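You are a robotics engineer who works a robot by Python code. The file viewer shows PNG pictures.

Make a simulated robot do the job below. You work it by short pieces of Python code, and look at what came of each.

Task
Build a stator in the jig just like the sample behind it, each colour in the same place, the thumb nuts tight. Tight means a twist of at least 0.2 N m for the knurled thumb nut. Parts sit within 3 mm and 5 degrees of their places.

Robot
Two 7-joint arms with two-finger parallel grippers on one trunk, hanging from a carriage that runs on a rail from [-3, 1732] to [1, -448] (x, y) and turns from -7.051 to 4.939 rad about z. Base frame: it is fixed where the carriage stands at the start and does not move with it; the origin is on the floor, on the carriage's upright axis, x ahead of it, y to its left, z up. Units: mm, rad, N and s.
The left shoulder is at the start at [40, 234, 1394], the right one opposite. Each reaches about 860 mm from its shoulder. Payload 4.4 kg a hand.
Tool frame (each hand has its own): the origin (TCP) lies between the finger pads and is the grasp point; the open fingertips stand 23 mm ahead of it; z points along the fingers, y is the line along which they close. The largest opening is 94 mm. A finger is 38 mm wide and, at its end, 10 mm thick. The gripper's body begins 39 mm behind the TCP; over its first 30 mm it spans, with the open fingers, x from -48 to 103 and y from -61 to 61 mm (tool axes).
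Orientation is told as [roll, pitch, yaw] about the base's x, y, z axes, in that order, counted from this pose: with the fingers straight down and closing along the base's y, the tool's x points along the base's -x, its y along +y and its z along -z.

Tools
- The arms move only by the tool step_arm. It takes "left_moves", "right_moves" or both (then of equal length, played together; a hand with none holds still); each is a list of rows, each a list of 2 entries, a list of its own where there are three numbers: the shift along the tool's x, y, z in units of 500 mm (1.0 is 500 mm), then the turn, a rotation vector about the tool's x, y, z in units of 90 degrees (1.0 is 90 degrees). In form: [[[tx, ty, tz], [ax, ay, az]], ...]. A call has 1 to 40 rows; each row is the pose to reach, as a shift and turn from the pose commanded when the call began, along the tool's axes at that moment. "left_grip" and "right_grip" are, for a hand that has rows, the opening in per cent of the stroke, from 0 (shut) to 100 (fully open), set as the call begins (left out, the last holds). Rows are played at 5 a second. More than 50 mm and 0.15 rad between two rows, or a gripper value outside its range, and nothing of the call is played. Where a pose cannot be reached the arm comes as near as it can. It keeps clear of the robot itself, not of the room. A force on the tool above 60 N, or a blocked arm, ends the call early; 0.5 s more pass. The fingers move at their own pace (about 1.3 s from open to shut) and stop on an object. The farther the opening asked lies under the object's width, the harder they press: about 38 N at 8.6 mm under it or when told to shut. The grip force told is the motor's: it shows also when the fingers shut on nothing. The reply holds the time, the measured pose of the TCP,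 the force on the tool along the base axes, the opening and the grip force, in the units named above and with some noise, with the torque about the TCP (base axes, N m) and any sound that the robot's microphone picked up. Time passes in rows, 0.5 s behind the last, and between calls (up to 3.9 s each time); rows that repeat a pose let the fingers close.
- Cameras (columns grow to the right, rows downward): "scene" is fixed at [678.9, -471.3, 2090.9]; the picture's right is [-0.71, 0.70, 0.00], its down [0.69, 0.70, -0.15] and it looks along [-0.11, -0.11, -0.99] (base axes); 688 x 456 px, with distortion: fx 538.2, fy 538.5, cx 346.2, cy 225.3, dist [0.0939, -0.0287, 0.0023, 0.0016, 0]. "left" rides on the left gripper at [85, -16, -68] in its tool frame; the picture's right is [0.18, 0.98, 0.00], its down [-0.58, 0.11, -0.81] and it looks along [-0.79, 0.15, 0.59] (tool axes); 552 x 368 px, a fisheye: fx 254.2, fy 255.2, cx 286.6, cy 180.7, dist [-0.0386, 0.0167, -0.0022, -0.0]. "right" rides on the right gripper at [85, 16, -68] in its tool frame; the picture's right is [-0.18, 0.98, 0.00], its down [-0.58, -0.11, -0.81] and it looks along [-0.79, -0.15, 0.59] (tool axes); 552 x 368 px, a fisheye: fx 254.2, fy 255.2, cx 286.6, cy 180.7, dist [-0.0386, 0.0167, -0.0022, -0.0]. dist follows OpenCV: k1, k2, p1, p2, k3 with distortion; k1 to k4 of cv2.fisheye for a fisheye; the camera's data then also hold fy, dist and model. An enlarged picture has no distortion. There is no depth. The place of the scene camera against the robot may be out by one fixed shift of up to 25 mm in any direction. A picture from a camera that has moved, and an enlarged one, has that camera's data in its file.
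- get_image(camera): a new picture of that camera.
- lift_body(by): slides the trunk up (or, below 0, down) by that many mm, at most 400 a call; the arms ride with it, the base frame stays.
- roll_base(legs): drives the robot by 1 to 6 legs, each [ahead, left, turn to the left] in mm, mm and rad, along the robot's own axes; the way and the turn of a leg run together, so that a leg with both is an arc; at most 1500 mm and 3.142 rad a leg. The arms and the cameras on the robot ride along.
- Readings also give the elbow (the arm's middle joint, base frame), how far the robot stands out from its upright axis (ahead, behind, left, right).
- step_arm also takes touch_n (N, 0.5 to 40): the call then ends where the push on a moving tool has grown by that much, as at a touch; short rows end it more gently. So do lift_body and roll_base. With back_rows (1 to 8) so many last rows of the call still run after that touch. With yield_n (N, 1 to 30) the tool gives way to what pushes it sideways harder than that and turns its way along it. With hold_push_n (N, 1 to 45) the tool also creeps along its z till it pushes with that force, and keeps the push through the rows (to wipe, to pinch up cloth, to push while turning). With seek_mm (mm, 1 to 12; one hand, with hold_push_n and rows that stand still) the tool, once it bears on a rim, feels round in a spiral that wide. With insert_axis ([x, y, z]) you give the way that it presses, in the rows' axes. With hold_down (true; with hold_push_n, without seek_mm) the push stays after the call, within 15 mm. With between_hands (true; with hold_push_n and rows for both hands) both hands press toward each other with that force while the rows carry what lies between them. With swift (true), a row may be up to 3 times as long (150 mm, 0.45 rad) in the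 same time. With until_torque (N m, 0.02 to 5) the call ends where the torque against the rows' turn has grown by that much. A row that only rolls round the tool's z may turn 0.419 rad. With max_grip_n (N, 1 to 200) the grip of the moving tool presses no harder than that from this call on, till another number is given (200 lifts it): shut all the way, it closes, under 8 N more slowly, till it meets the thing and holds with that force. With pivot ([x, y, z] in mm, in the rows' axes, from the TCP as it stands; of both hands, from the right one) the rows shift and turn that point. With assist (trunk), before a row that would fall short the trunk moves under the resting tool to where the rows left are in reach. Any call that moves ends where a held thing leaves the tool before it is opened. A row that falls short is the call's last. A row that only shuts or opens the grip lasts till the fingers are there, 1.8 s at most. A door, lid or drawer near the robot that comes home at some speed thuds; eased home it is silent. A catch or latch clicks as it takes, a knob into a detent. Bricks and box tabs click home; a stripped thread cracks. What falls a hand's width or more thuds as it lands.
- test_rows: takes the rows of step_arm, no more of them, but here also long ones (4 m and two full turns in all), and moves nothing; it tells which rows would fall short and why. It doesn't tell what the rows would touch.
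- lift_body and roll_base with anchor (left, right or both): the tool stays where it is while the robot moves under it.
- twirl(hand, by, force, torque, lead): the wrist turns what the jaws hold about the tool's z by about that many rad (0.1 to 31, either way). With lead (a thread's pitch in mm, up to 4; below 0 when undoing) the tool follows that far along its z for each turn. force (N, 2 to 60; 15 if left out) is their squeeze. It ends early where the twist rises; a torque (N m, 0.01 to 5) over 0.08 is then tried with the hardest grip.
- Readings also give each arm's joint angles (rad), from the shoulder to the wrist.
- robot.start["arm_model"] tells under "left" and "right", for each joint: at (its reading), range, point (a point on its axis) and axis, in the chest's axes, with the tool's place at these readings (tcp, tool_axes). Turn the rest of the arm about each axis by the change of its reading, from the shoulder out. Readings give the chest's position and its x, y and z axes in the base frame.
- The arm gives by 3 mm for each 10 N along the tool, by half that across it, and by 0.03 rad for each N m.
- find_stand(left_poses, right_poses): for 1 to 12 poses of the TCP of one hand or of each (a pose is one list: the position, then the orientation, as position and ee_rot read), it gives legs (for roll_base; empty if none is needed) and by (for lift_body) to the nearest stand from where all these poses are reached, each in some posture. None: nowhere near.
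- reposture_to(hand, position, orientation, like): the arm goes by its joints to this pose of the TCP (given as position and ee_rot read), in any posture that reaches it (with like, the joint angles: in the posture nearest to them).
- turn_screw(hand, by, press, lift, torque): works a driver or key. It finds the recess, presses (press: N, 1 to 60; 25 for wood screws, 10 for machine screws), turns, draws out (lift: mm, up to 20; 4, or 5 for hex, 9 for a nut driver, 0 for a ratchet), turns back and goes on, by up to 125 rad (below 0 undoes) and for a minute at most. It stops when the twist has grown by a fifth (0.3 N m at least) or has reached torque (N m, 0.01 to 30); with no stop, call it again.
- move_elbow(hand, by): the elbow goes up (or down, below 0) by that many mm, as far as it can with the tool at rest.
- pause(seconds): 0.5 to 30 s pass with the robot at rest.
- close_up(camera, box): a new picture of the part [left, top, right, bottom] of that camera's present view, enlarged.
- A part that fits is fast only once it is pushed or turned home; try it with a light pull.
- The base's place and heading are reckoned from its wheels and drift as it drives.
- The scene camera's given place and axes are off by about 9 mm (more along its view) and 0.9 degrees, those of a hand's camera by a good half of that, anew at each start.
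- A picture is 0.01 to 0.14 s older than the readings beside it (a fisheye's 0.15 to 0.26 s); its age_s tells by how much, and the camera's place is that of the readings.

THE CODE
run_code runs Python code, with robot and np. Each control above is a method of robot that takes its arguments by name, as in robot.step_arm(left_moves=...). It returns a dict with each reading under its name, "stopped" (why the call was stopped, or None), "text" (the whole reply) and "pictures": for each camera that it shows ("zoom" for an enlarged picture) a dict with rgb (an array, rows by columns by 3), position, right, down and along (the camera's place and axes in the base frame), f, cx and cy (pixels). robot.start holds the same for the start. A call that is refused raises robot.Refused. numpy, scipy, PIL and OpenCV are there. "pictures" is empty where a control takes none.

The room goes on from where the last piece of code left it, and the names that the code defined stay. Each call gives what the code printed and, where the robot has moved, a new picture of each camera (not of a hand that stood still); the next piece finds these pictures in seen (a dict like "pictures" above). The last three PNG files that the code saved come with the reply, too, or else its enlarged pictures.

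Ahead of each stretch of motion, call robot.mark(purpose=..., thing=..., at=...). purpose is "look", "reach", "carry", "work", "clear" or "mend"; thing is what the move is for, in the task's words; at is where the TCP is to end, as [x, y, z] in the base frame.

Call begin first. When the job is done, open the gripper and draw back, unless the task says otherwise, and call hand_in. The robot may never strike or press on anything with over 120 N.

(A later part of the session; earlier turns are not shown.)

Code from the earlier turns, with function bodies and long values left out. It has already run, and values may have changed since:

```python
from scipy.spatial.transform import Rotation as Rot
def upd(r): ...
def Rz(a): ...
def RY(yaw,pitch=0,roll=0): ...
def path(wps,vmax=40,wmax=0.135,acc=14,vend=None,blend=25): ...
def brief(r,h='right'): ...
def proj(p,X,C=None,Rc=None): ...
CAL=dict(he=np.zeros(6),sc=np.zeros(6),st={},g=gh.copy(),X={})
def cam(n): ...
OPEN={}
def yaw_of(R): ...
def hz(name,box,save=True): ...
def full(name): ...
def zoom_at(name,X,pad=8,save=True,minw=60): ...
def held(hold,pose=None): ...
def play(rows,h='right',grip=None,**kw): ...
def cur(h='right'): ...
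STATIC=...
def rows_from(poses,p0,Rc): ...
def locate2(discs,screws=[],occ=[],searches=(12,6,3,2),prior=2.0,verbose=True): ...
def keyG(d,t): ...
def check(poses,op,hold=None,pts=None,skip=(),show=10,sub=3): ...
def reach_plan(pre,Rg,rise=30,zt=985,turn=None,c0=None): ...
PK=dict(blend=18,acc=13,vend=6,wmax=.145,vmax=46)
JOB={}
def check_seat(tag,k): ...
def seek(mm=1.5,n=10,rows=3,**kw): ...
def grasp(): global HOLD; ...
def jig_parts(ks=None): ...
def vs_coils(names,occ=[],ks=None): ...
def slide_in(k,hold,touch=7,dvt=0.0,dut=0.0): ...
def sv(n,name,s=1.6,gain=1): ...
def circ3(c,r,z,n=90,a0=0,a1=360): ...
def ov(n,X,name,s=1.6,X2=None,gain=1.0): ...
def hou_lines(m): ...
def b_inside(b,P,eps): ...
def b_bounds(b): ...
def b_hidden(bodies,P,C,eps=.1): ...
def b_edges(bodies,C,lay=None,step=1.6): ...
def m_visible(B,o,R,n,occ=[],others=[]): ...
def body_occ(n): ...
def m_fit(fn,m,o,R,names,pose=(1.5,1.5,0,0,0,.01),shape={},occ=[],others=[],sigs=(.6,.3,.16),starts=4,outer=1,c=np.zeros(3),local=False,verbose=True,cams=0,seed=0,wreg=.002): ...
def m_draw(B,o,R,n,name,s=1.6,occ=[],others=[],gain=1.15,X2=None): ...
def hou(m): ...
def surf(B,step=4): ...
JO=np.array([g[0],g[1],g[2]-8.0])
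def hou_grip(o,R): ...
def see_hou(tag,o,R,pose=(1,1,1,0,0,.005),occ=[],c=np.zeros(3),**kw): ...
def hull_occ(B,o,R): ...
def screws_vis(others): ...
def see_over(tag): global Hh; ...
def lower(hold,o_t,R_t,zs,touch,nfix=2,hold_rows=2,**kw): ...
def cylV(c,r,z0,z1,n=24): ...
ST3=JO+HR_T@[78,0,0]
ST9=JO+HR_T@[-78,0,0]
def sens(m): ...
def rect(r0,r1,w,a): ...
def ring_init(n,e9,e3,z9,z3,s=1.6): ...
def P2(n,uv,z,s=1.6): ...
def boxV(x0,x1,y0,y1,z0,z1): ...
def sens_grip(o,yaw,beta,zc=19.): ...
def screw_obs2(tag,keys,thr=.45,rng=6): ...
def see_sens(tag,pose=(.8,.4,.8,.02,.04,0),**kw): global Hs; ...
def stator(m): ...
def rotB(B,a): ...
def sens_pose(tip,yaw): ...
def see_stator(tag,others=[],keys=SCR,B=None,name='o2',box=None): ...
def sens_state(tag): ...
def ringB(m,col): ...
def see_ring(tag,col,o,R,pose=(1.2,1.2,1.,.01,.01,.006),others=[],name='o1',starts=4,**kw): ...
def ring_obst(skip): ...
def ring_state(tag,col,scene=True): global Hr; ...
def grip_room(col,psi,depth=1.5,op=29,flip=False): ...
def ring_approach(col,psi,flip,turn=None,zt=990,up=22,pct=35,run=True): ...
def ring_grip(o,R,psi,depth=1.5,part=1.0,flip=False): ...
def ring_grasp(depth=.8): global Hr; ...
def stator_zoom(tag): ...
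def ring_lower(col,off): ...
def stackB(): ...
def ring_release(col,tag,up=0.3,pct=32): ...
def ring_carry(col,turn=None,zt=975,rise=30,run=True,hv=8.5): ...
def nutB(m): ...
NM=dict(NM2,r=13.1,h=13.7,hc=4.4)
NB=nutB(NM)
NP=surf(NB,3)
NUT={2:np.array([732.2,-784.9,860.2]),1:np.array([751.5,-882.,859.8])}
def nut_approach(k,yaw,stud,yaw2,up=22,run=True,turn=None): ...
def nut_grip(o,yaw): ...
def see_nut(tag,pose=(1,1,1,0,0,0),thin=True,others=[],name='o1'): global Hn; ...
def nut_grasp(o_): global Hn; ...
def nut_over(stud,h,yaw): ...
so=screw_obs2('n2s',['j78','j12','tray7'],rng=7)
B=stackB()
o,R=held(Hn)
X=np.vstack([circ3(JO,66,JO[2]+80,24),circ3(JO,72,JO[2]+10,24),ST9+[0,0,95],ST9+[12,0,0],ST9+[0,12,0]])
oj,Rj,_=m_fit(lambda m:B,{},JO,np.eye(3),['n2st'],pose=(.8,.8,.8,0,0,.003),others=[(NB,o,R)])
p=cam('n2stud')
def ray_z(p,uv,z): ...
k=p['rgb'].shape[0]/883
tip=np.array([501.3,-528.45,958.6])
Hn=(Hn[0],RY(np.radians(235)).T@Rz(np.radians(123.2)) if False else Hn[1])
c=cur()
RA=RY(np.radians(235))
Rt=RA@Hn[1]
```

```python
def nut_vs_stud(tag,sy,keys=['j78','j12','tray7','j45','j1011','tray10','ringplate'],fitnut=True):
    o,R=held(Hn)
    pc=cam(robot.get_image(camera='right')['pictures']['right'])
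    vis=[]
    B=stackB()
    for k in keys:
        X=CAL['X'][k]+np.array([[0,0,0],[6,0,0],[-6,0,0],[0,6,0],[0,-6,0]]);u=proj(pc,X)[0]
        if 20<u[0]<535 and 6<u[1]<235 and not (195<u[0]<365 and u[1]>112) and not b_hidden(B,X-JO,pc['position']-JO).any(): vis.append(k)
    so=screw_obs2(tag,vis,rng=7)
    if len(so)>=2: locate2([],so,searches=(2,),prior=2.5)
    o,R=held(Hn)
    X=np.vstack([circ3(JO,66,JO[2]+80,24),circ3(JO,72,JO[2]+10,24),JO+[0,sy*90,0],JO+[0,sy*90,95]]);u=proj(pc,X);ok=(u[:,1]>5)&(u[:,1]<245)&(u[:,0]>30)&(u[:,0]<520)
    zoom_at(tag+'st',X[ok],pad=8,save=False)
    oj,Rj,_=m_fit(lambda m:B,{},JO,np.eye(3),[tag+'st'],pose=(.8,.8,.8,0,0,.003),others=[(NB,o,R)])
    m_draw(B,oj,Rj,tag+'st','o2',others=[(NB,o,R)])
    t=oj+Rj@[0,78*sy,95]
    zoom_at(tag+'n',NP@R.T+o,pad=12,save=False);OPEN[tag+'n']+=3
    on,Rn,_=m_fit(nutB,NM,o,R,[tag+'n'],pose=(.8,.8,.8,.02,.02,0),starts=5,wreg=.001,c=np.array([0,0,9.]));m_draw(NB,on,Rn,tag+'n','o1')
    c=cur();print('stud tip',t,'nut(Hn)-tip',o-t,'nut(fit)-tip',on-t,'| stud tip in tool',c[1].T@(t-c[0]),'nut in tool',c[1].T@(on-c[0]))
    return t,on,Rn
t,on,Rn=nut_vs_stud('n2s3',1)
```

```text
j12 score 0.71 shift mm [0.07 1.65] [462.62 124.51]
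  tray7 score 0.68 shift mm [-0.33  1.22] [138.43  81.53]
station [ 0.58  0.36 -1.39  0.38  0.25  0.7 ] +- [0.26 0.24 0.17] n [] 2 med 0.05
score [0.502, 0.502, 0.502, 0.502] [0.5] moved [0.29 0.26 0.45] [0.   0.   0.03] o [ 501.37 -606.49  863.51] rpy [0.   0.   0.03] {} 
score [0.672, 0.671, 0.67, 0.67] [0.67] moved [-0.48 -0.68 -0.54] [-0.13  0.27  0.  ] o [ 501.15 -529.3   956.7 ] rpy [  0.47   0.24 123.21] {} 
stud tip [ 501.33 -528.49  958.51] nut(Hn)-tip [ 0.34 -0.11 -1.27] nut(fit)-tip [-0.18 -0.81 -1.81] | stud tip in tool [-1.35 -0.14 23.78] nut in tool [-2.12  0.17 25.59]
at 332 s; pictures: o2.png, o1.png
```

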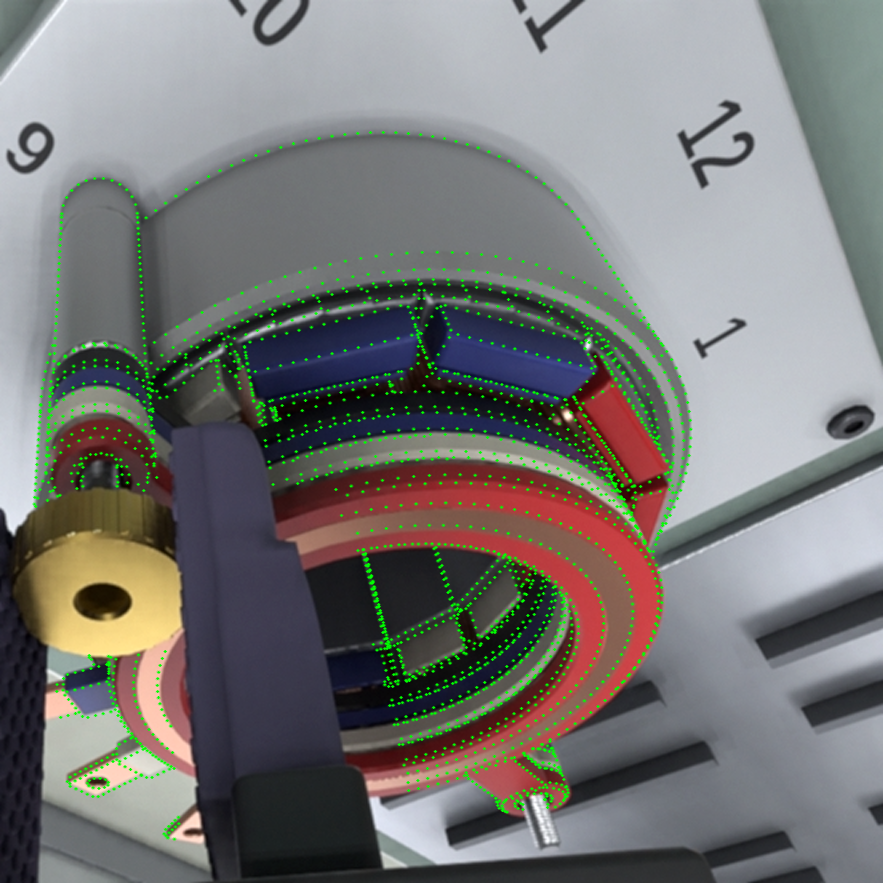

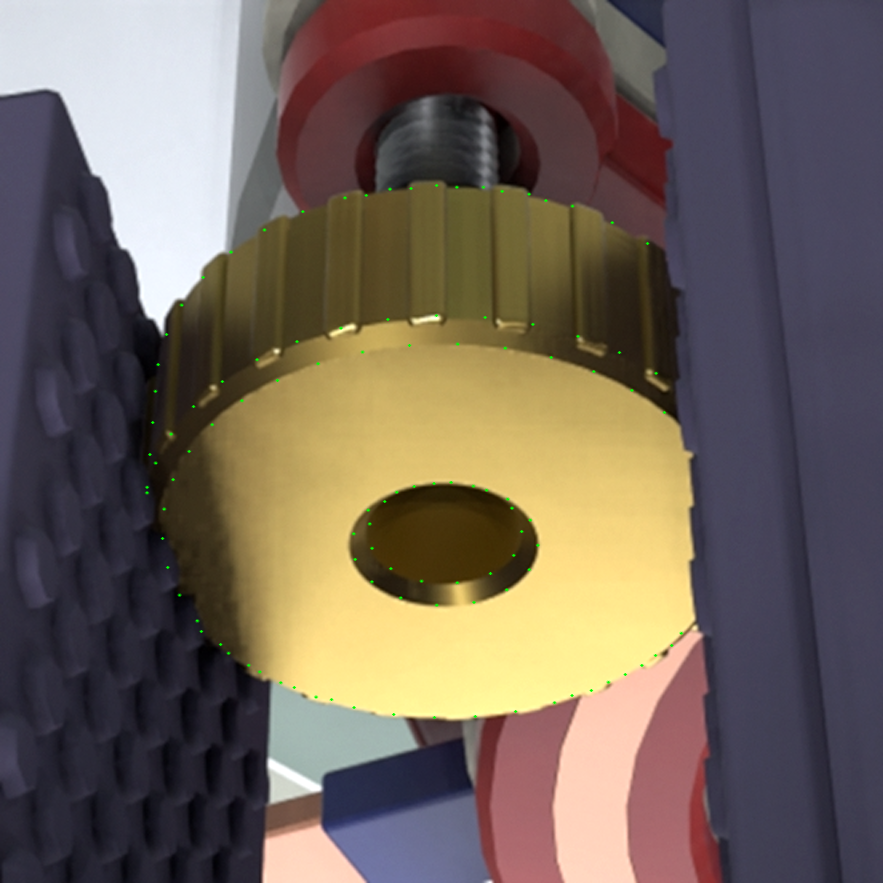

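```python
def roll_rows(total,step=.3,lead=0.,ease=(.08,.16,.24),hold=2):
    d=list(ease);rest=abs(total)-2*sum(ease);n=max(1,int(np.ceil(rest/step)));d=d+[rest/n]*n+list(ease[::-1]);a=np.cumsum(d)*np.sign(total)
    rows=[[[0,0,float(lead*x/(2*np.pi)/500)],[0,0,float(x/(np.pi/2))]] for x in a];return rows+[rows[-1]]*hold
rows=roll_rows(5.0,step=.34,hold=3);print(len(rows));print(robot.test_rows(right_moves=rows)['text'])
c=cur();poses=[(c[0],c[1]@Rot.from_rotvec([0,0,a]).as_matrix()) for a in np.linspace(0,5.6,30)]
check(poses,32,show=25)
check([(p-[0,0,12.5],R) for p,R in poses],34,show=25)
```

```text
21
every row is in reach
clear: {'finger/stud9': '10.2@25.3', 'finger/Rr0': '16.8@20.0', 'finger/Rr2': '16.8@20.0', 'finger/Rr3': '17.5@9.0', 'finger/Rw0': '22.5@20.0', 'finger/Rw3': '22.5@24.3', 'finger/Rw2': '22.5@20.0'} of 29
clear: {'finger/Rr0': '4.3@20.0', 'finger/Rr2': '4.3@19.7', 'finger/Rr3': '8.2@27.3', 'finger/Rw0': '10.0@20.0', 'finger/Rw2': '10.0@20.0', 'finger/stud9': '11.1@25.3', 'finger/Rw3': '12.3@25.3', 'finger/Rb0': '17.0@20.0', 'finger/Rb2': '17.1@20.0', 'finger/Rb3': '18.2@9.0', 'finger/Rk0': '22.0@20.0', 'finger/Rk2': '22.1@20.0', 'finger/Rk3': '22.5@9.0'} of 29
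at 332 s; pictures: scene
```

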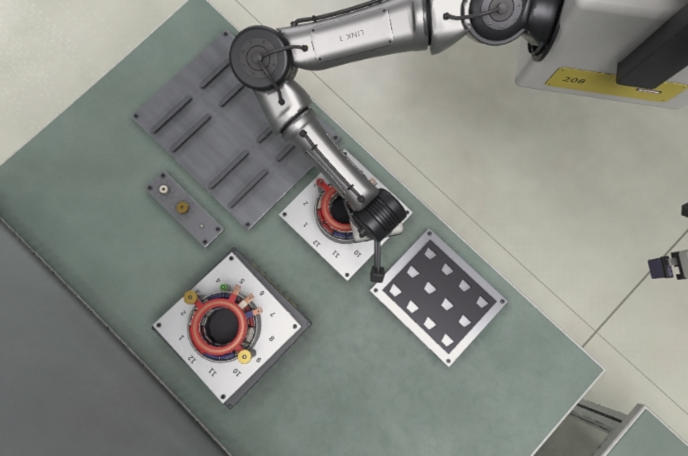

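```python
robot.mark(purpose='work',thing='thumb nut',at=(cur()[0]-[0,0,1]).tolist())
r=play(rows,hold_push_n=3,until_torque=.18)
print(r['text'])
hz('n2s4',[226,60,346,180],True)
```

```text
t 336.1 stop: None | pos [501.0, -529.2, 974.6] rot [-0.001, 0.003, -0.899] F [-3.6, -1.5, 0.7] T [0.02, 0.0, 0.03] open 23.2 gf 37.7 
  q [0.661, 1.257, -1.037, 2.183, 1.169, -1.436, 2.379] elbow [445.5, -846.8, 1189.6] chest [1.7, -444.5, 1294.9]
   ["right joints allow a turn about the tool's z of: [0.698, -5.411]"]
time: 336.1
left_position: [128.6, -40.7, 1001.1]
left_ee_rot: [0.001, 0.001, 0.9]
left_force: [-0.1, 0.1, 0.3]
left_mean force: [0.25, -0.22, 0.19]
left_ft_torque: [0.05, 0.02, 0.01]
left_opening: 94.1
left_grip_force: 0.1
left_joint angles: [0.881, 1.107, -1.253, 2.374, 1.145, -1.567, 1.517]
left_elbow: [-149.8, 124.9, 1178.3]
right_position: [501.0, -529.2, 974.6]
right_ee_rot: [-0.001, 0.003, -0.899]
right_force: [-3.6, -1.5, 0.7]
right_mean force: [-4.5, -0.89, 2.2]
right_ft_torque: [0.02, 0.0, 0.03]
right_opening: 23.2
right_grip_force: 37.7
right_joint angles: [0.661, 1.257, -1.037, 2.183, 1.169, -1.436, 2.379]
right_elbow: [445.5, -846.8, 1189.6]
right joints allow a turn about the tool's z of: [0.698, -5.411]
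trunk travel left (down, up): [-431.0, 339.0]
robot x, y, heading: [0.4, -447.5, 0.602]
stands out: [420.0, 94.0, 627.0, 659.0]
chest position: [1.7, -444.5, 1294.9]
chest axes: [[0.8242, 0.5663, -0.0005], [-0.5663, 0.8242, 0.0002], [0.0005, 0.0001, 1.0]]
at 336 s; pictures: scene, right, n2s4.png
```

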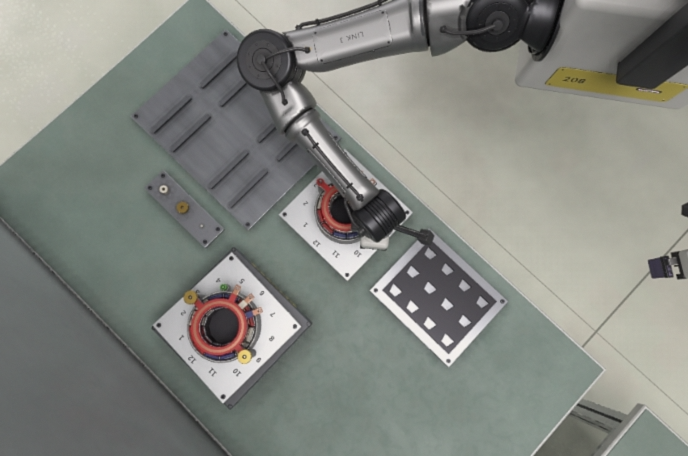

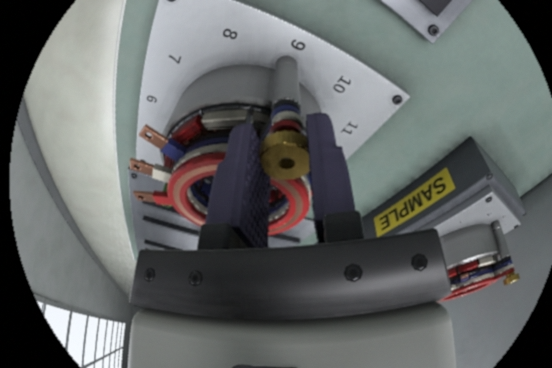

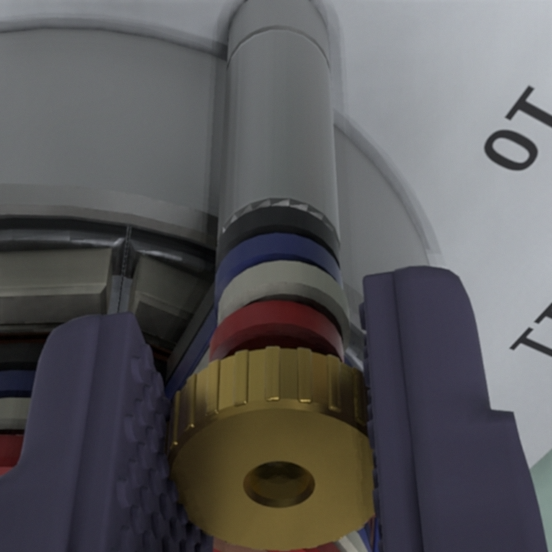

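```python
t,on,Rn=nut_vs_stud('n2s5',1)
```

```text
j1011 score 0.73 shift mm [-1.56  3.31] [399.33  97.8 ]
  tray10 score 0.72 shift mm [-1.94  3.53] [435.45  28.07]
  ringplate score 0.68 shift mm [-1.09  2.72] [133.93 175.03]
station [ 0.16  2.62 -1.95 -0.07  0.4   0.81] +- [0.24 0.16 0.2 ] n [] 3 med 0.09
score [0.466, 0.466, 0.466, 0.466] [0.47] moved [-0.07  1.    0.73] [ 0.    0.   -0.08] o [ 501.01 -605.75  863.79] rpy [ 0.    0.   -0.08] {} 
score [0.625, 0.625, 0.625, 0.623] [0.63] moved [ 0.34 -0.35 -0.2 ] [-0.12 -0.16  0.  ] o [ 501.62 -528.74  948.73] rpy [   0.52    0.31 -163.34] {} 
stud tip [ 501.13 -527.75  958.79] nut(Hn)-tip [ 0.13 -0.63 -9.86] nut(fit)-tip [  0.5   -0.99 -10.06] | stud tip in tool [-0.67  0.46 15.19] nut in tool [-1.76  0.26 25.25]
at 336 s; pictures: o2.png, o1.png
```

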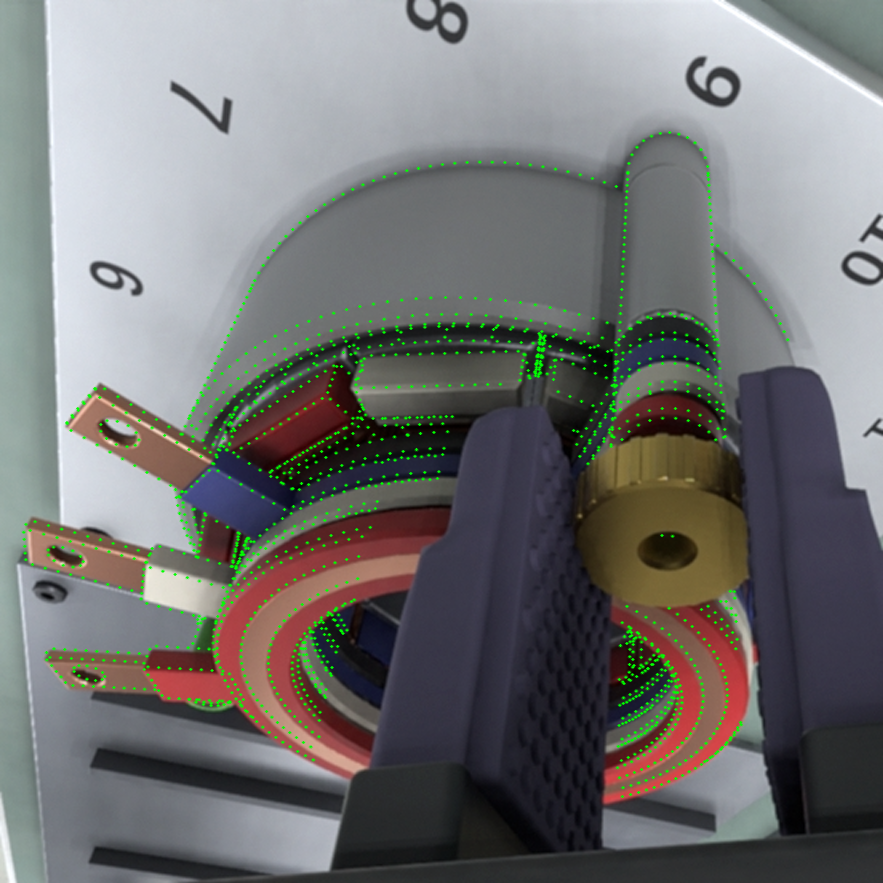

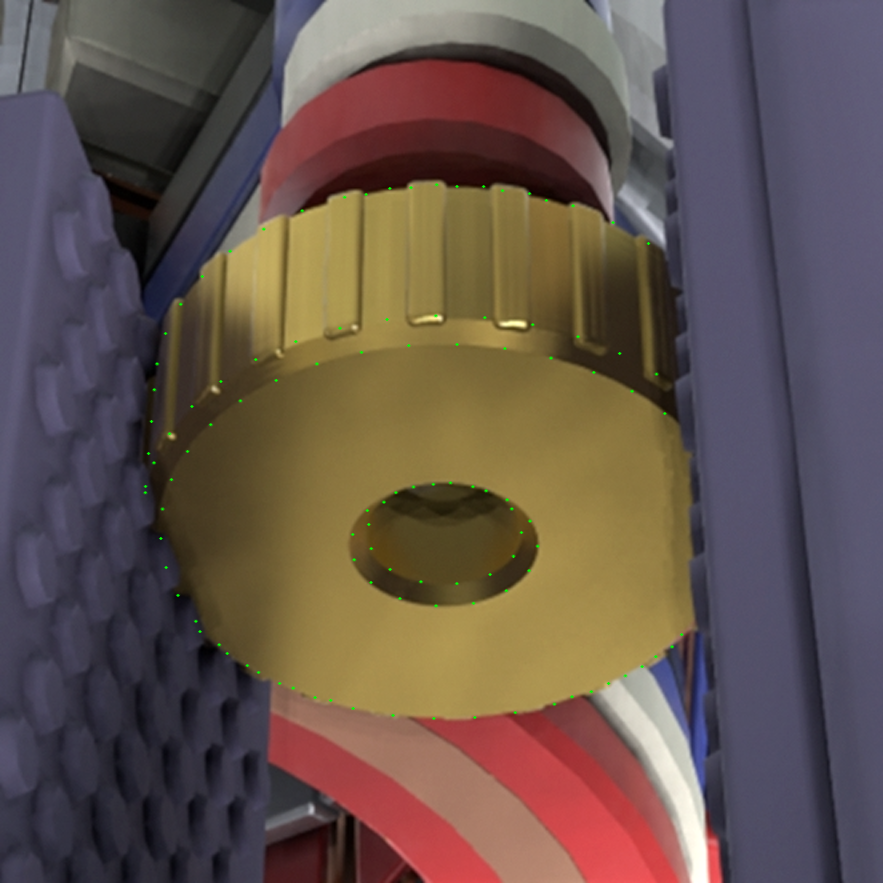

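```python
robot.mark(purpose='work',thing='thumb nut',at=(cur()[0]-[0,0,3.6]).tolist())
r=upd(robot.twirl(hand='right',by=31,lead=1.0,torque=.32,force=15));brief(r)
print(r.keys())
hz('n2s6',[226,60,346,180],True)
```

```text
t 403.1 stop: None | pos [501.2, -528.0, 969.6] rot [0.0, -0.015, -1.258] F [-0.1, 0.0, 0.1] T [0.05, -0.01, 0.01] open 37.5 gf 0.1 
  q [0.216, 1.049, -0.457, 2.182, 1.031, -1.714, 2.611] elbow [402.6, -839.5, 1105.6] chest [2.1, -444.3, 1295.1]
   ['fingers rolled: 19.199', 'strokes: 7']
dict_keys(['stopped', 'text', 'time', 'left_position', 'left_ee_rot', 'left_force', 'left_mean force', 'left_ft_torque', 'left_opening', 'left_grip_force', 'left_joint angles', 'left_elbow', 'right_position', 'right_ee_rot', 'right_force', 'right_mean force', 'right_ft_torque', 'right_opening', 'right_grip_force', 'right_joint angles', 'right_elbow', 'trunk travel left (down, up)', 'robot x, y, heading', 'stands out', 'chest position', 'chest axes', 'fingers rolled', 'strokes', 'pictures'])
at 403 s; pictures: scene, right, n2s6.png
```

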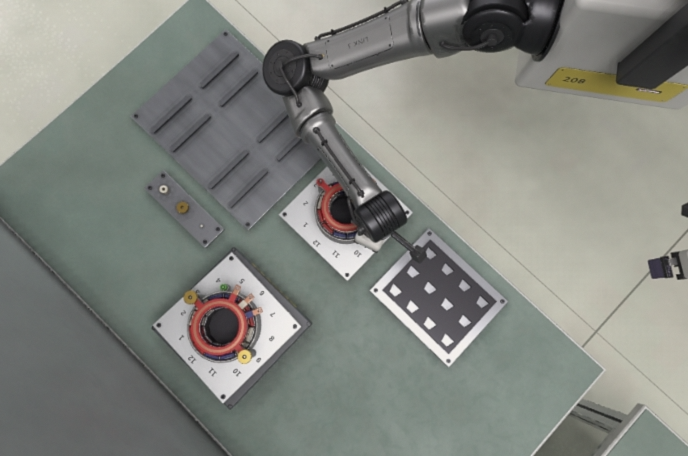

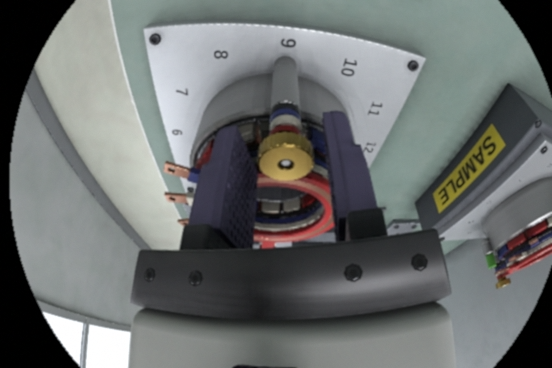

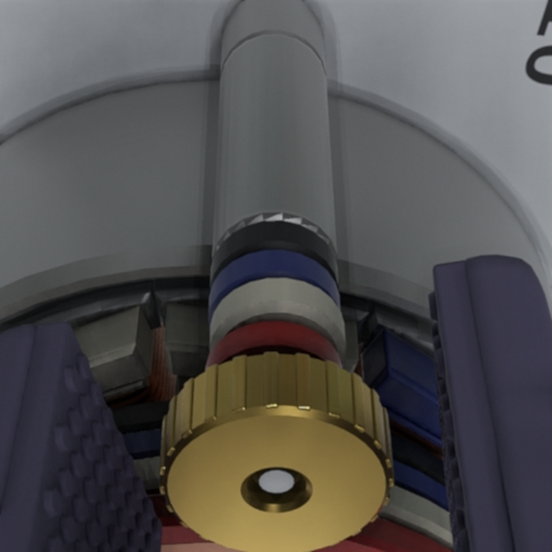

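```python
print(r['text'])
t,on,Rn=nut_vs_stud('n2s7',1)
```

```text
time: 403.1
left_position: [129.2, -40.6, 1001.3]
left_ee_rot: [0.001, 0.001, 0.9]
left_force: [0.2, 0.5, 0.1]
left_mean force: [-0.02, 0.04, -0.02]
left_ft_torque: [0.04, -0.01, -0.04]
left_opening: 94.1
left_grip_force: 0.1
left_joint angles: [0.881, 1.107, -1.253, 2.374, 1.143, -1.567, 1.517]
left_elbow: [-149.8, 124.9, 1178.3]
right_position: [501.2, -528.0, 969.6]
right_ee_rot: [0.0, -0.015, -1.258]
right_force: [-0.1, 0.0, 0.1]
right_mean force: [0.13, -0.13, 0.04]
right_ft_torque: [0.05, -0.01, 0.01]
right_opening: 37.5
right_grip_force: 0.1
right_joint angles: [0.216, 1.049, -0.457, 2.182, 1.031, -1.714, 2.611]
right_elbow: [402.6, -839.5, 1105.6]
trunk travel left (down, up): [-431.0, 339.0]
robot x, y, heading: [0.4, -447.5, 0.602]
stands out: [430.0, 94.0, 627.0, 636.0]
chest position: [2.1, -444.3, 1295.1]
chest axes: [[0.8242, 0.5663, 0.0], [-0.5663, 0.8242, 0.0], [0.0, 0.0, 1.0]]
fingers rolled: 19.199
strokes: 7
  j78 score 0.71 shift mm [0.24 1.53] [154.02  38.49]
  j1011 score 0.71 shift mm [1.32 1.65] [412.36  64.96]
station [-0.85  0.45 -2.21  0.    0.01 -0.05] +- [0.2  0.16 0.2 ] n [] 2 med 0.01
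score [0.495, 0.495, 0.495, 0.495] [0.5] moved [-0.03  0.96  0.27] [ 0.    0.   -0.04] o [ 501.05 -605.78  863.33] rpy [ 0.    0.   -0.04] {} 
score [0.663, 0.656, 0.655, 0.654] [0.67] moved [-0.26 -0.42  0.6 ] [0.65 1.39 0.  ] o [ 500.82 -528.96  945.37] rpy [  0.55  -0.67 175.94] {} 
stud tip [ 501.11 -527.78  958.33] nut(Hn)-tip [  0.19  -0.86 -13.57] nut(fit)-tip [ -0.29  -1.17 -12.97] | stud tip in tool [-0.59  0.3  11.47] nut in tool [-1.41 -0.35 24.45]
at 403 s; pictures: o2.png, o1.png
```

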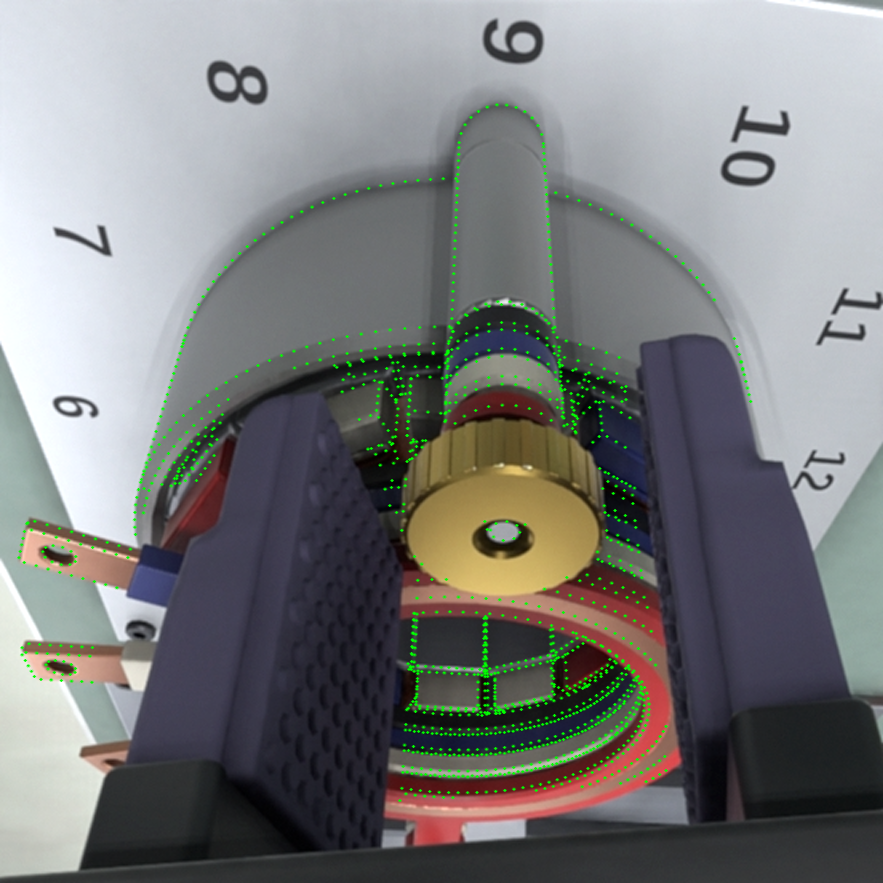

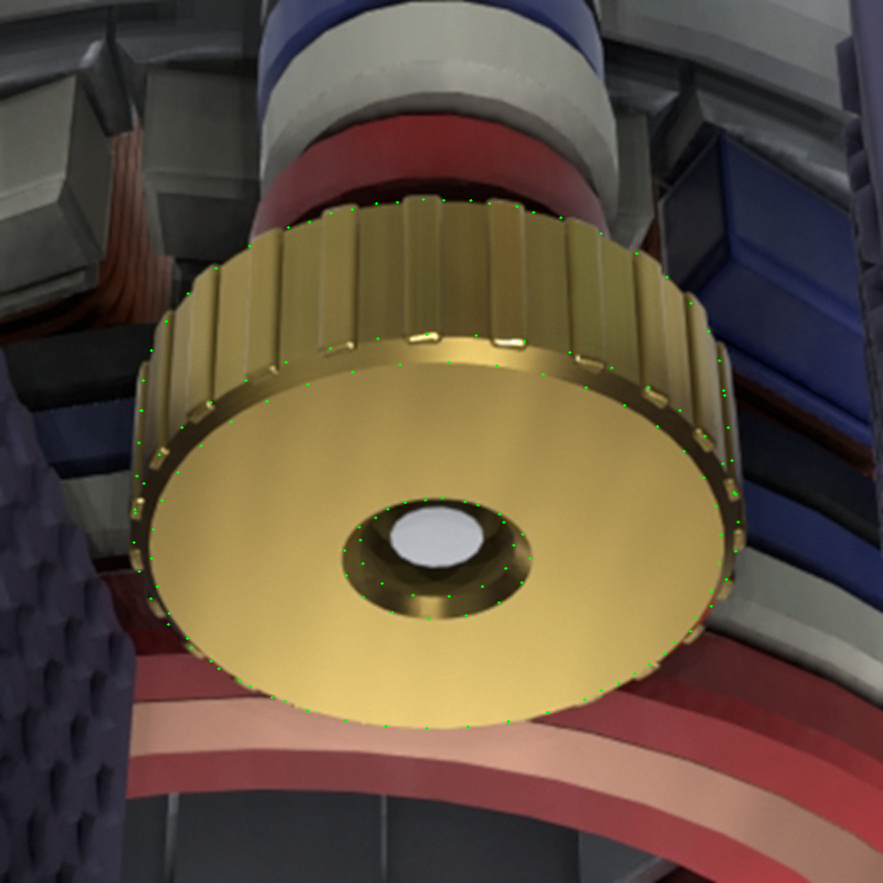

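```python
r=upd(robot.twirl(hand='right',by=12,lead=1.0,torque=.32,force=15));brief(r)
print(r['text'][-300:])
hz('n2s8',[226,60,346,180],True)
```

```text
t 439.4 stop: the twist at the wrist rose to the torque asked for | pos [501.2, -527.8, 969.2] rot [-0.006, -0.011, -1.387] F [-0.2, -0.2, -0.5] T [0.02, -0.03, 0.03] open 37.4 gf 0.1 
  q [0.173, 0.998, -0.382, 2.176, 1.009, -1.768, 2.702] elbow [397.0, -831.8, 1088.1] chest [2.1, -444.3, 1295.1]
   ['fingers rolled: 6.231', 'strokes: 4', 'stopped: the twist at the wrist rose to the torque asked for']
0, 339.0]
robot x, y, heading: [0.4, -447.5, 0.602]
stands out: [442.0, 94.0, 627.0, 627.0]
chest position: [2.1, -444.3, 1295.1]
chest axes: [[0.8242, 0.5663, 0.0], [-0.5663, 0.8242, 0.0], [0.0, 0.0, 1.0]]
fingers rolled: 6.231
strokes: 4
stopped: the twist at the wrist rose to the torque asked for
at 439 s; pictures: scene, right, n2s8.png
```

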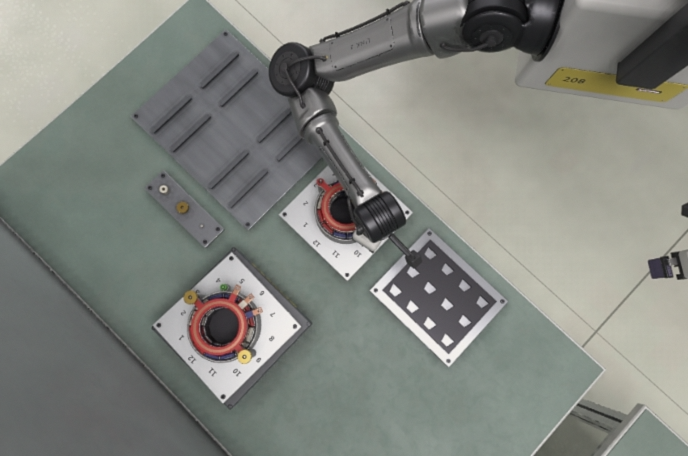

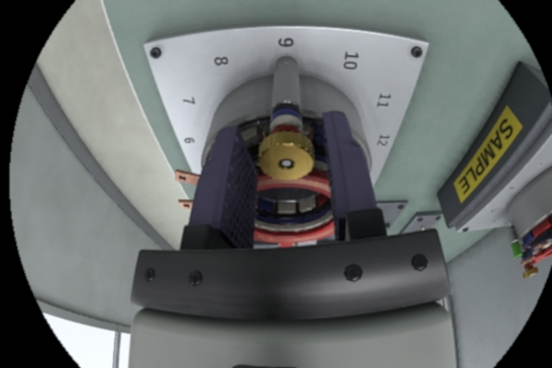

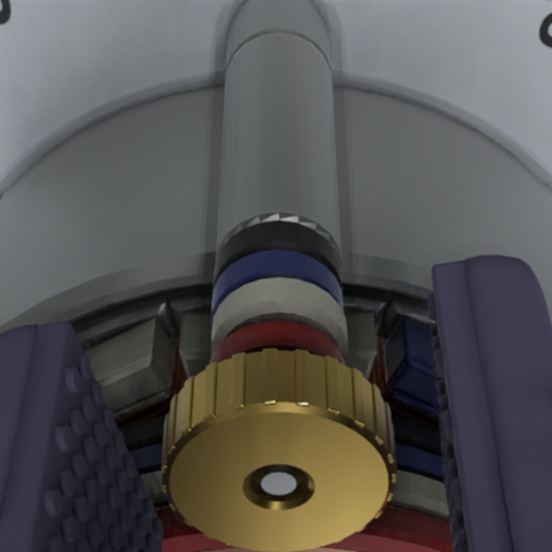

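```python
print(STATIC['nut1'],STATIC['holder'],STATIC['stud9'],STATIC['npin']); print(yaw_of(cur()[1]))
```

```text
[[ 764.86 -881.8   855.  ]
 [ 763.06 -875.07  855.  ]
 [ 758.13 -870.14  855.  ]
 [ 751.4  -868.34  855.  ]
 [ 744.67 -870.14  855.  ]
 [ 739.74 -875.07  855.  ]
 [ 737.94 -881.8   855.  ]
 [ 739.74 -888.53  855.  ]
 [ 744.67 -893.46  855.  ]
 [ 751.4  -895.26  855.  ]
 [ 758.13 -893.46  855.  ]
 [ 763.06 -888.53  855.  ]
 [ 764.86 -881.8   874.  ]
 [ 763.06 -875.07  874.  ]
 [ 758.13 -870.14  874.  ]
 [ 751.4  -868.34  874.  ]
 [ 744.67 -870.14  874.  ]
 [ 739.74 -875.07  874.  ]
 [ 737.94 -881.8   874.  ]
 [ 739.74 -888.53  874.  ]
 [ 744.67 -893.46  874.  ]
 [ 751.4  -895.26  874.  ]
 [ 758.13 -893.46  874.  ]
 [ 763.06 -888.53  874.  ]] [[ 760.4  -941.6   855.  ]
 [ 759.22 -937.2   855.  ]
 [ 756.   -933.98  855.  ]
 [ 751.6  -932.8   855.  ]
 [ 747.2  -933.98  855.  ]
 [ 743.98 -937.2   855.  ]
 [ 742.8  -941.6   855.  ]
 [ 743.98 -946.    855.  ]
 [ 747.2  -949.22  855.  ]
 [ 751.6  -950.4   855.  ]
 [ 756.   -949.22  855.  ]
 [ 759.22 -946.    855.  ]
 [ 760.4  -941.6   876.2 ]
 [ 759.22 -937.2   876.2 ]
 [ 756.   -933.98  876.2 ]
 [ 751.6  -932.8   876.2 ]
 [ 747.2  -933.98  876.2 ]
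 [ 743.98 -937.2   876.2 ]
 [ 742.8  -941.6   876.2 ]
 [ 743.98 -946.    876.2 ]
 [ 747.2  -949.22  876.2 ]
 [ 751.6  -950.4   876.2 ]
 [ 756.   -949.22  876.2 ]
 [ 759.22 -946.    876.2 ]] [[ 504.28 -528.75  900.  ]
 [ 503.33 -526.45  900.  ]
 [ 501.03 -525.5   900.  ]
 [ 498.74 -526.45  900.  ]
 [ 497.78 -528.75  900.  ]
 [ 498.74 -531.05  900.  ]
 [ 501.03 -532.    900.  ]
 [ 503.33 -531.05  900.  ]
 [ 504.28 -528.75  958.2 ]
 [ 503.33 -526.45  958.2 ]
 [ 501.03 -525.5   958.2 ]
 [ 498.74 -526.45  958.2 ]
 [ 497.78 -528.75  958.2 ]
 [ 498.74 -531.05  958.2 ]
 [ 501.03 -532.    958.2 ]
 [ 503.33 -531.05  958.2 ]] [[ 754.31 -821.2   855.  ]
 [ 753.51 -819.29  855.  ]
 [ 751.6  -818.49  855.  ]
 [ 749.69 -819.29  855.  ]
 [ 748.89 -821.2   855.  ]
 [ 749.69 -823.11  855.  ]
 [ 751.6  -823.91  855.  ]
 [ 753.51 -823.11  855.  ]
 [ 754.31 -821.2   869.  ]
 [ 753.51 -819.29  869.  ]
 [ 751.6  -818.49  869.  ]
 [ 749.69 -819.29  869.  ]
 [ 748.89 -821.2   869.  ]
 [ 749.69 -823.11  869.  ]
 [ 751.6  -823.91  869.  ]
 [ 753.51 -823.11  869.  ]]
[ -0.38  -0.81 -79.38]
at 439 s; pictures: none, as the robot has not moved
```

```python
STATIC['nutA']=np.vstack([circ3(ST9,13.6,JO[2]+82,12),circ3(ST9,13.6,JO[2]+96,12)])
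y0=yaw_of(cur()[1])[2]
for yaw in (60,90,115):
    print('yaw',yaw);nut_approach(1,yaw,ST3,235,run=False,turn=yaw-y0)
```

```text
yaw 60
clear: {'finger/nut1': '11.4@21.0', 'finger/nutA': '12.3@0.0', 'finger/stud9': '13.2@0.0'} of 21
clear: {'finger/small': '3.5@1.0', 'finger/nut1': '7.3@0.3', 'finger/table': '11.7@1.0'} of 1
every row is in reach
every row is in reach
yaw 90
clear: {'finger/nut1': '11.4@25.0', 'finger/nutA': '12.3@0.0', 'finger/stud9': '13.2@0.3'} of 25
clear: {'finger/small': '3.5@1.0', 'finger/nut1': '7.4@0.3', 'finger/table': '11.7@1.0'} of 1
every row is in reach
every row is in reach
yaw 115
clear: {'finger/nut1': '11.4@27.0', 'finger/nutA': '12.3@0.0', 'finger/stud9': '13.2@0.3'} of 27
clear: {'finger/small': '3.5@1.0', 'finger/nut1': '7.5@0.3', 'finger/table': '11.7@1.0'} of 1
every row is in reach
every row is in reach
at 439 s; pictures: scene
```

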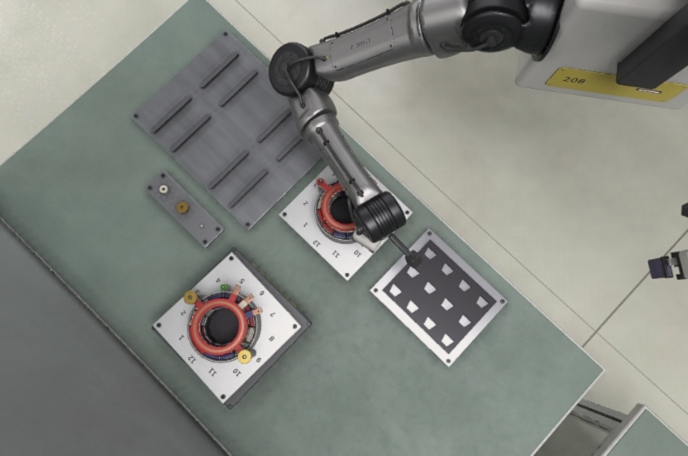

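```python
pg,Rg=nut_grip(NUT[1],90);c0=cur();wp=reach_plan(pg+[0,0,22],Rg,rise=30,zt=997,c0=c0,turn=90-y0);wp[3]=(wp[3][0]-[0,0,15],wp[3][1])
poses=[c0]+path([c0]+wp,**PK);a=check(poses[:5],37.5,show=14);b=check(poses[3:],42,show=25)
rows=rows_from(poses[1:],*c0);t=robot.test_rows(right_moves=rows)['text'];print(t)
JOB.update(nut=1,yaw=90,stud=ST3,yaw2=235)
if a>2 and b>8 and 'short' not in t:
    robot.mark(purpose='reach',thing='thumb nut',at=(pg+[0,0,22]).tolist());r=play(rows+[rows[-1]]*2,grip=45)
    print(cur()[0]-pg)
```

```text
clear: {'finger/nutA': '4.3@0.0', 'finger/Rr0': '7.6@0.0', 'finger/Rr2': '8.0@0.0', 'finger/Rr3': '10.7@0.0', 'finger/Rw2': '10.9@0.0', 'finger/Rw0': '12.0@0.0', 'finger/stud9': '12.6@1.3'} of 4
clear: {'finger/nut1': '11.4@24.0', 'finger/nutA': '20.0@0.0', 'finger/stud9': '21.2@0.0'} of 24
every row is in reach
t 445.4 stop: None | pos [752.4, -881.8, 905.3] rot [-0.001, 0.001, 1.573] F [0.0, -0.3, 0.0] T [0.0, -0.02, 0.02] open 42.4 gf 0.0 
  q [0.463, 1.124, -0.375, 0.675, 1.222, -1.339, -1.641] elbow [440.1, -832.3, 1157.0] chest [2.1, -444.4, 1295.1]
   ["right joints allow a turn about the tool's z of: [4.712, -1.222]"]
[-1.77 -0.16 21.83]
at 445 s; pictures: scene, right
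```

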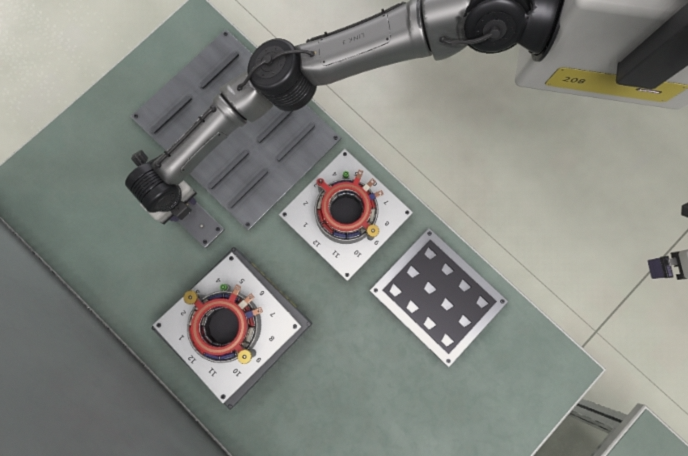

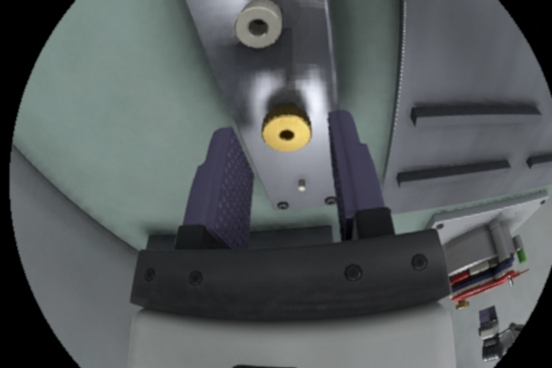

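```python
so=screw_obs2('n1a',['nt3','rp3','j12','nt1s','nt2'],rng=7)
p=cam(full('n1a_f'))
for k in ['nt3','rp3','j12','holder']: print(k,proj(p,CAL['X'][k])[0])
zoom_at('n1p1',NP+NUT[1],pad=14,save=False)
o_,R_,_=m_fit(nutB,NM,NUT[1],np.eye(3),['n1p1'],pose=(2,2,1.2,0,0,0),starts=6);m_draw(NB,o_,R_,'n1p1','o1')
print(o_-NUT[1],cur())
hz('hold1',[215,0,305,70],True)
```

```text
nt3 score 0.76 shift mm [2.36 1.95] [280.27 205.49]
  rp3 score 0.26 shift mm [-4.61 -7.11] [384.93 213.79]
  j12 score 0.70 shift mm [2.91 1.54] [438.52 226.74]
nt3 [280.27 205.49]
rp3 [384.93 213.79]
j12 [438.52 226.74]
holder [252.33  28.16]
score [0.703, 0.703, 0.702, 0.702] [0.71] moved [-2.16  0.61  2.13] [0. 0. 0.] o [ 749.34 -881.39  861.93] rpy [0. 0. 0.] {} 
[-2.16  0.61  2.13] (array([ 749.73, -882.66,  906.16]), array([[ 0., -1.,  0.],
       [-1., -0.,  0.],
       [-0., -0., -1.]]))
at 445 s; pictures: o1.png, hold1.png
```

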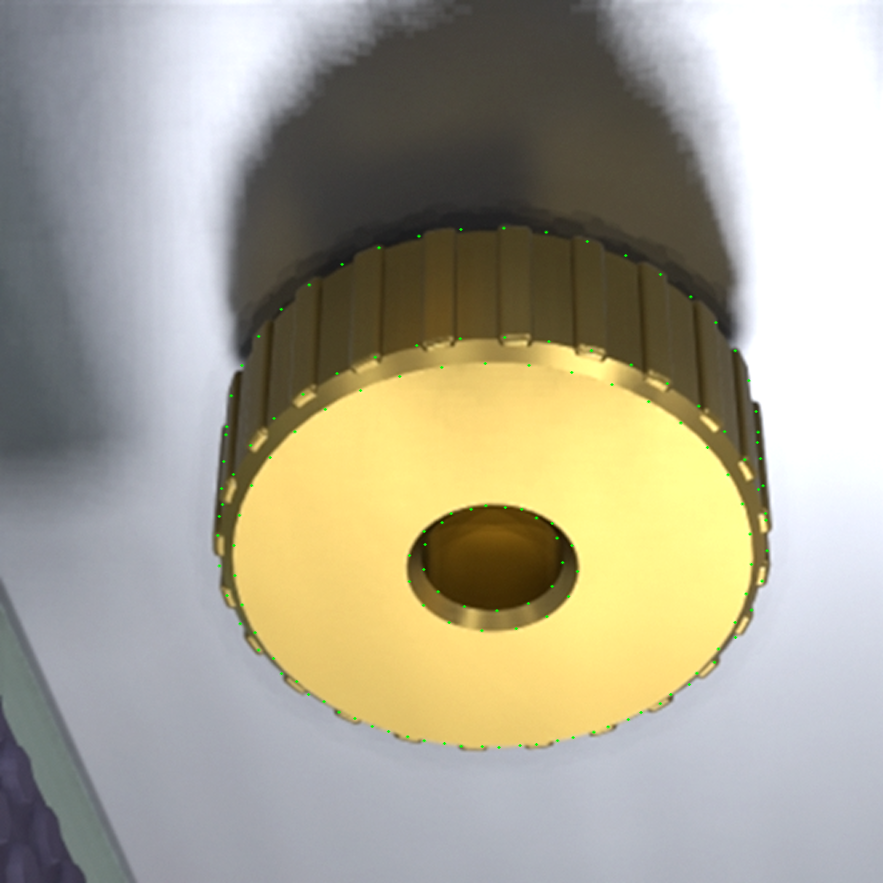

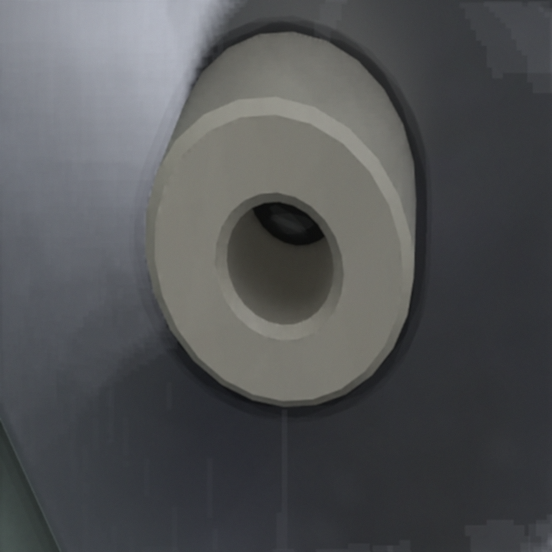

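```python
c_=cur();print('nut in tool',c_[1].T@(o_-c_[0]))
locate2([],so,searches=(2,),prior=2.5)
o_,R_,_=m_fit(nutB,NM,NUT[1],np.eye(3),['n1p1'],pose=(1.5,1.5,.8,0,0,0),starts=6)
c_=cur();print('nut in tool',c_[1].T@(o_-c_[0]),o_-NUT[1],c_[0])
pg,Rg=nut_grip(o_,90);print(pg-c_[0]);check([c_,(pg,Rg)],42,show=14)
```

```text
nut in tool [-1.2   0.46 44.23]
station [ 2.21 -0.95 -1.84  0.46  1.02 -0.79] +- [0.21 0.35 0.26] n [] 2 med 0.14
score [0.713, 0.713, 0.712, 0.712] [0.71] moved [-0.02 -0.45  0.48] [0. 0. 0.] o [ 751.48 -882.45  860.28] rpy [0. 0. 0.] {} 
nut in tool [-1.06  0.49 44.05] [-0.02 -0.45  0.48] [ 751.94 -883.61  904.32]
[ -0.46   0.65 -19.52]
clear: {'finger/small': '4.0@1.0', 'finger/nut1': '7.0@0.3', 'finger/table': '12.2@1.0'} of 1
at 445 s; pictures: none, as the robot has not moved
```

```python
ok=nut_grasp(o_);print(ok,Hn[0],cur()[0])
```

```text
t 446.8 stop: None | pos [750.4, -881.2, 885.7] rot [-0.001, 0.001, 1.573] F [0.5, 0.2, -0.6] T [-0.01, 0.01, -0.02] open 42.4 gf 0.0 
  q [0.49, 1.082, -0.387, 0.6, 1.199, -1.306, -1.679] elbow [445.2, -817.4, 1145.3] chest [2.2, -444.3, 1295.1]
   ["right joints allow a turn about the tool's z of: [4.712, -1.222]"]
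score [0.606, 0.605, 0.603, 0.602] [0.61] moved [ 0.38 -0.19 -0.76] [0. 0. 0.] o [ 751.3  -881.66  861.81] rpy [ 0.12 -0.07  0.12] {} 
nut in tool [-0.31 -0.38 25.29] axis [ 0.  0. -1.]
t 447.6 stop: None | pos [750.4, -881.5, 885.9] rot [-0.001, 0.001, 1.573] F [-0.3, 0.0, -0.1] T [-0.03, -0.03, 0.0] open 24.6 gf 38.5 
  q [0.49, 1.084, -0.387, 0.602, 1.199, -1.306, -1.679] elbow [445.2, -817.4, 1145.3] chest [2.2, -444.4, 1295.1]
   ["right joints allow a turn about the tool's z of: [4.712, -1.222]"]
score [0.638, 0.637, 0.637, 0.637] [0.64] moved [-0.65  0.04  1.12] [-0.02  0.08  0.  ] o [ 750.6  -881.94  863.14] rpy [ 0.1  -0.02  0.11] {} 
nut in tool [-0.34  0.28 24.16] axis [-0. -0. -1.]
True [-0.34  0.28 24.16] [ 750.84 -882.33  887.3 ]
at 448 s; pictures: scene, right, o2.png, o1.png
```

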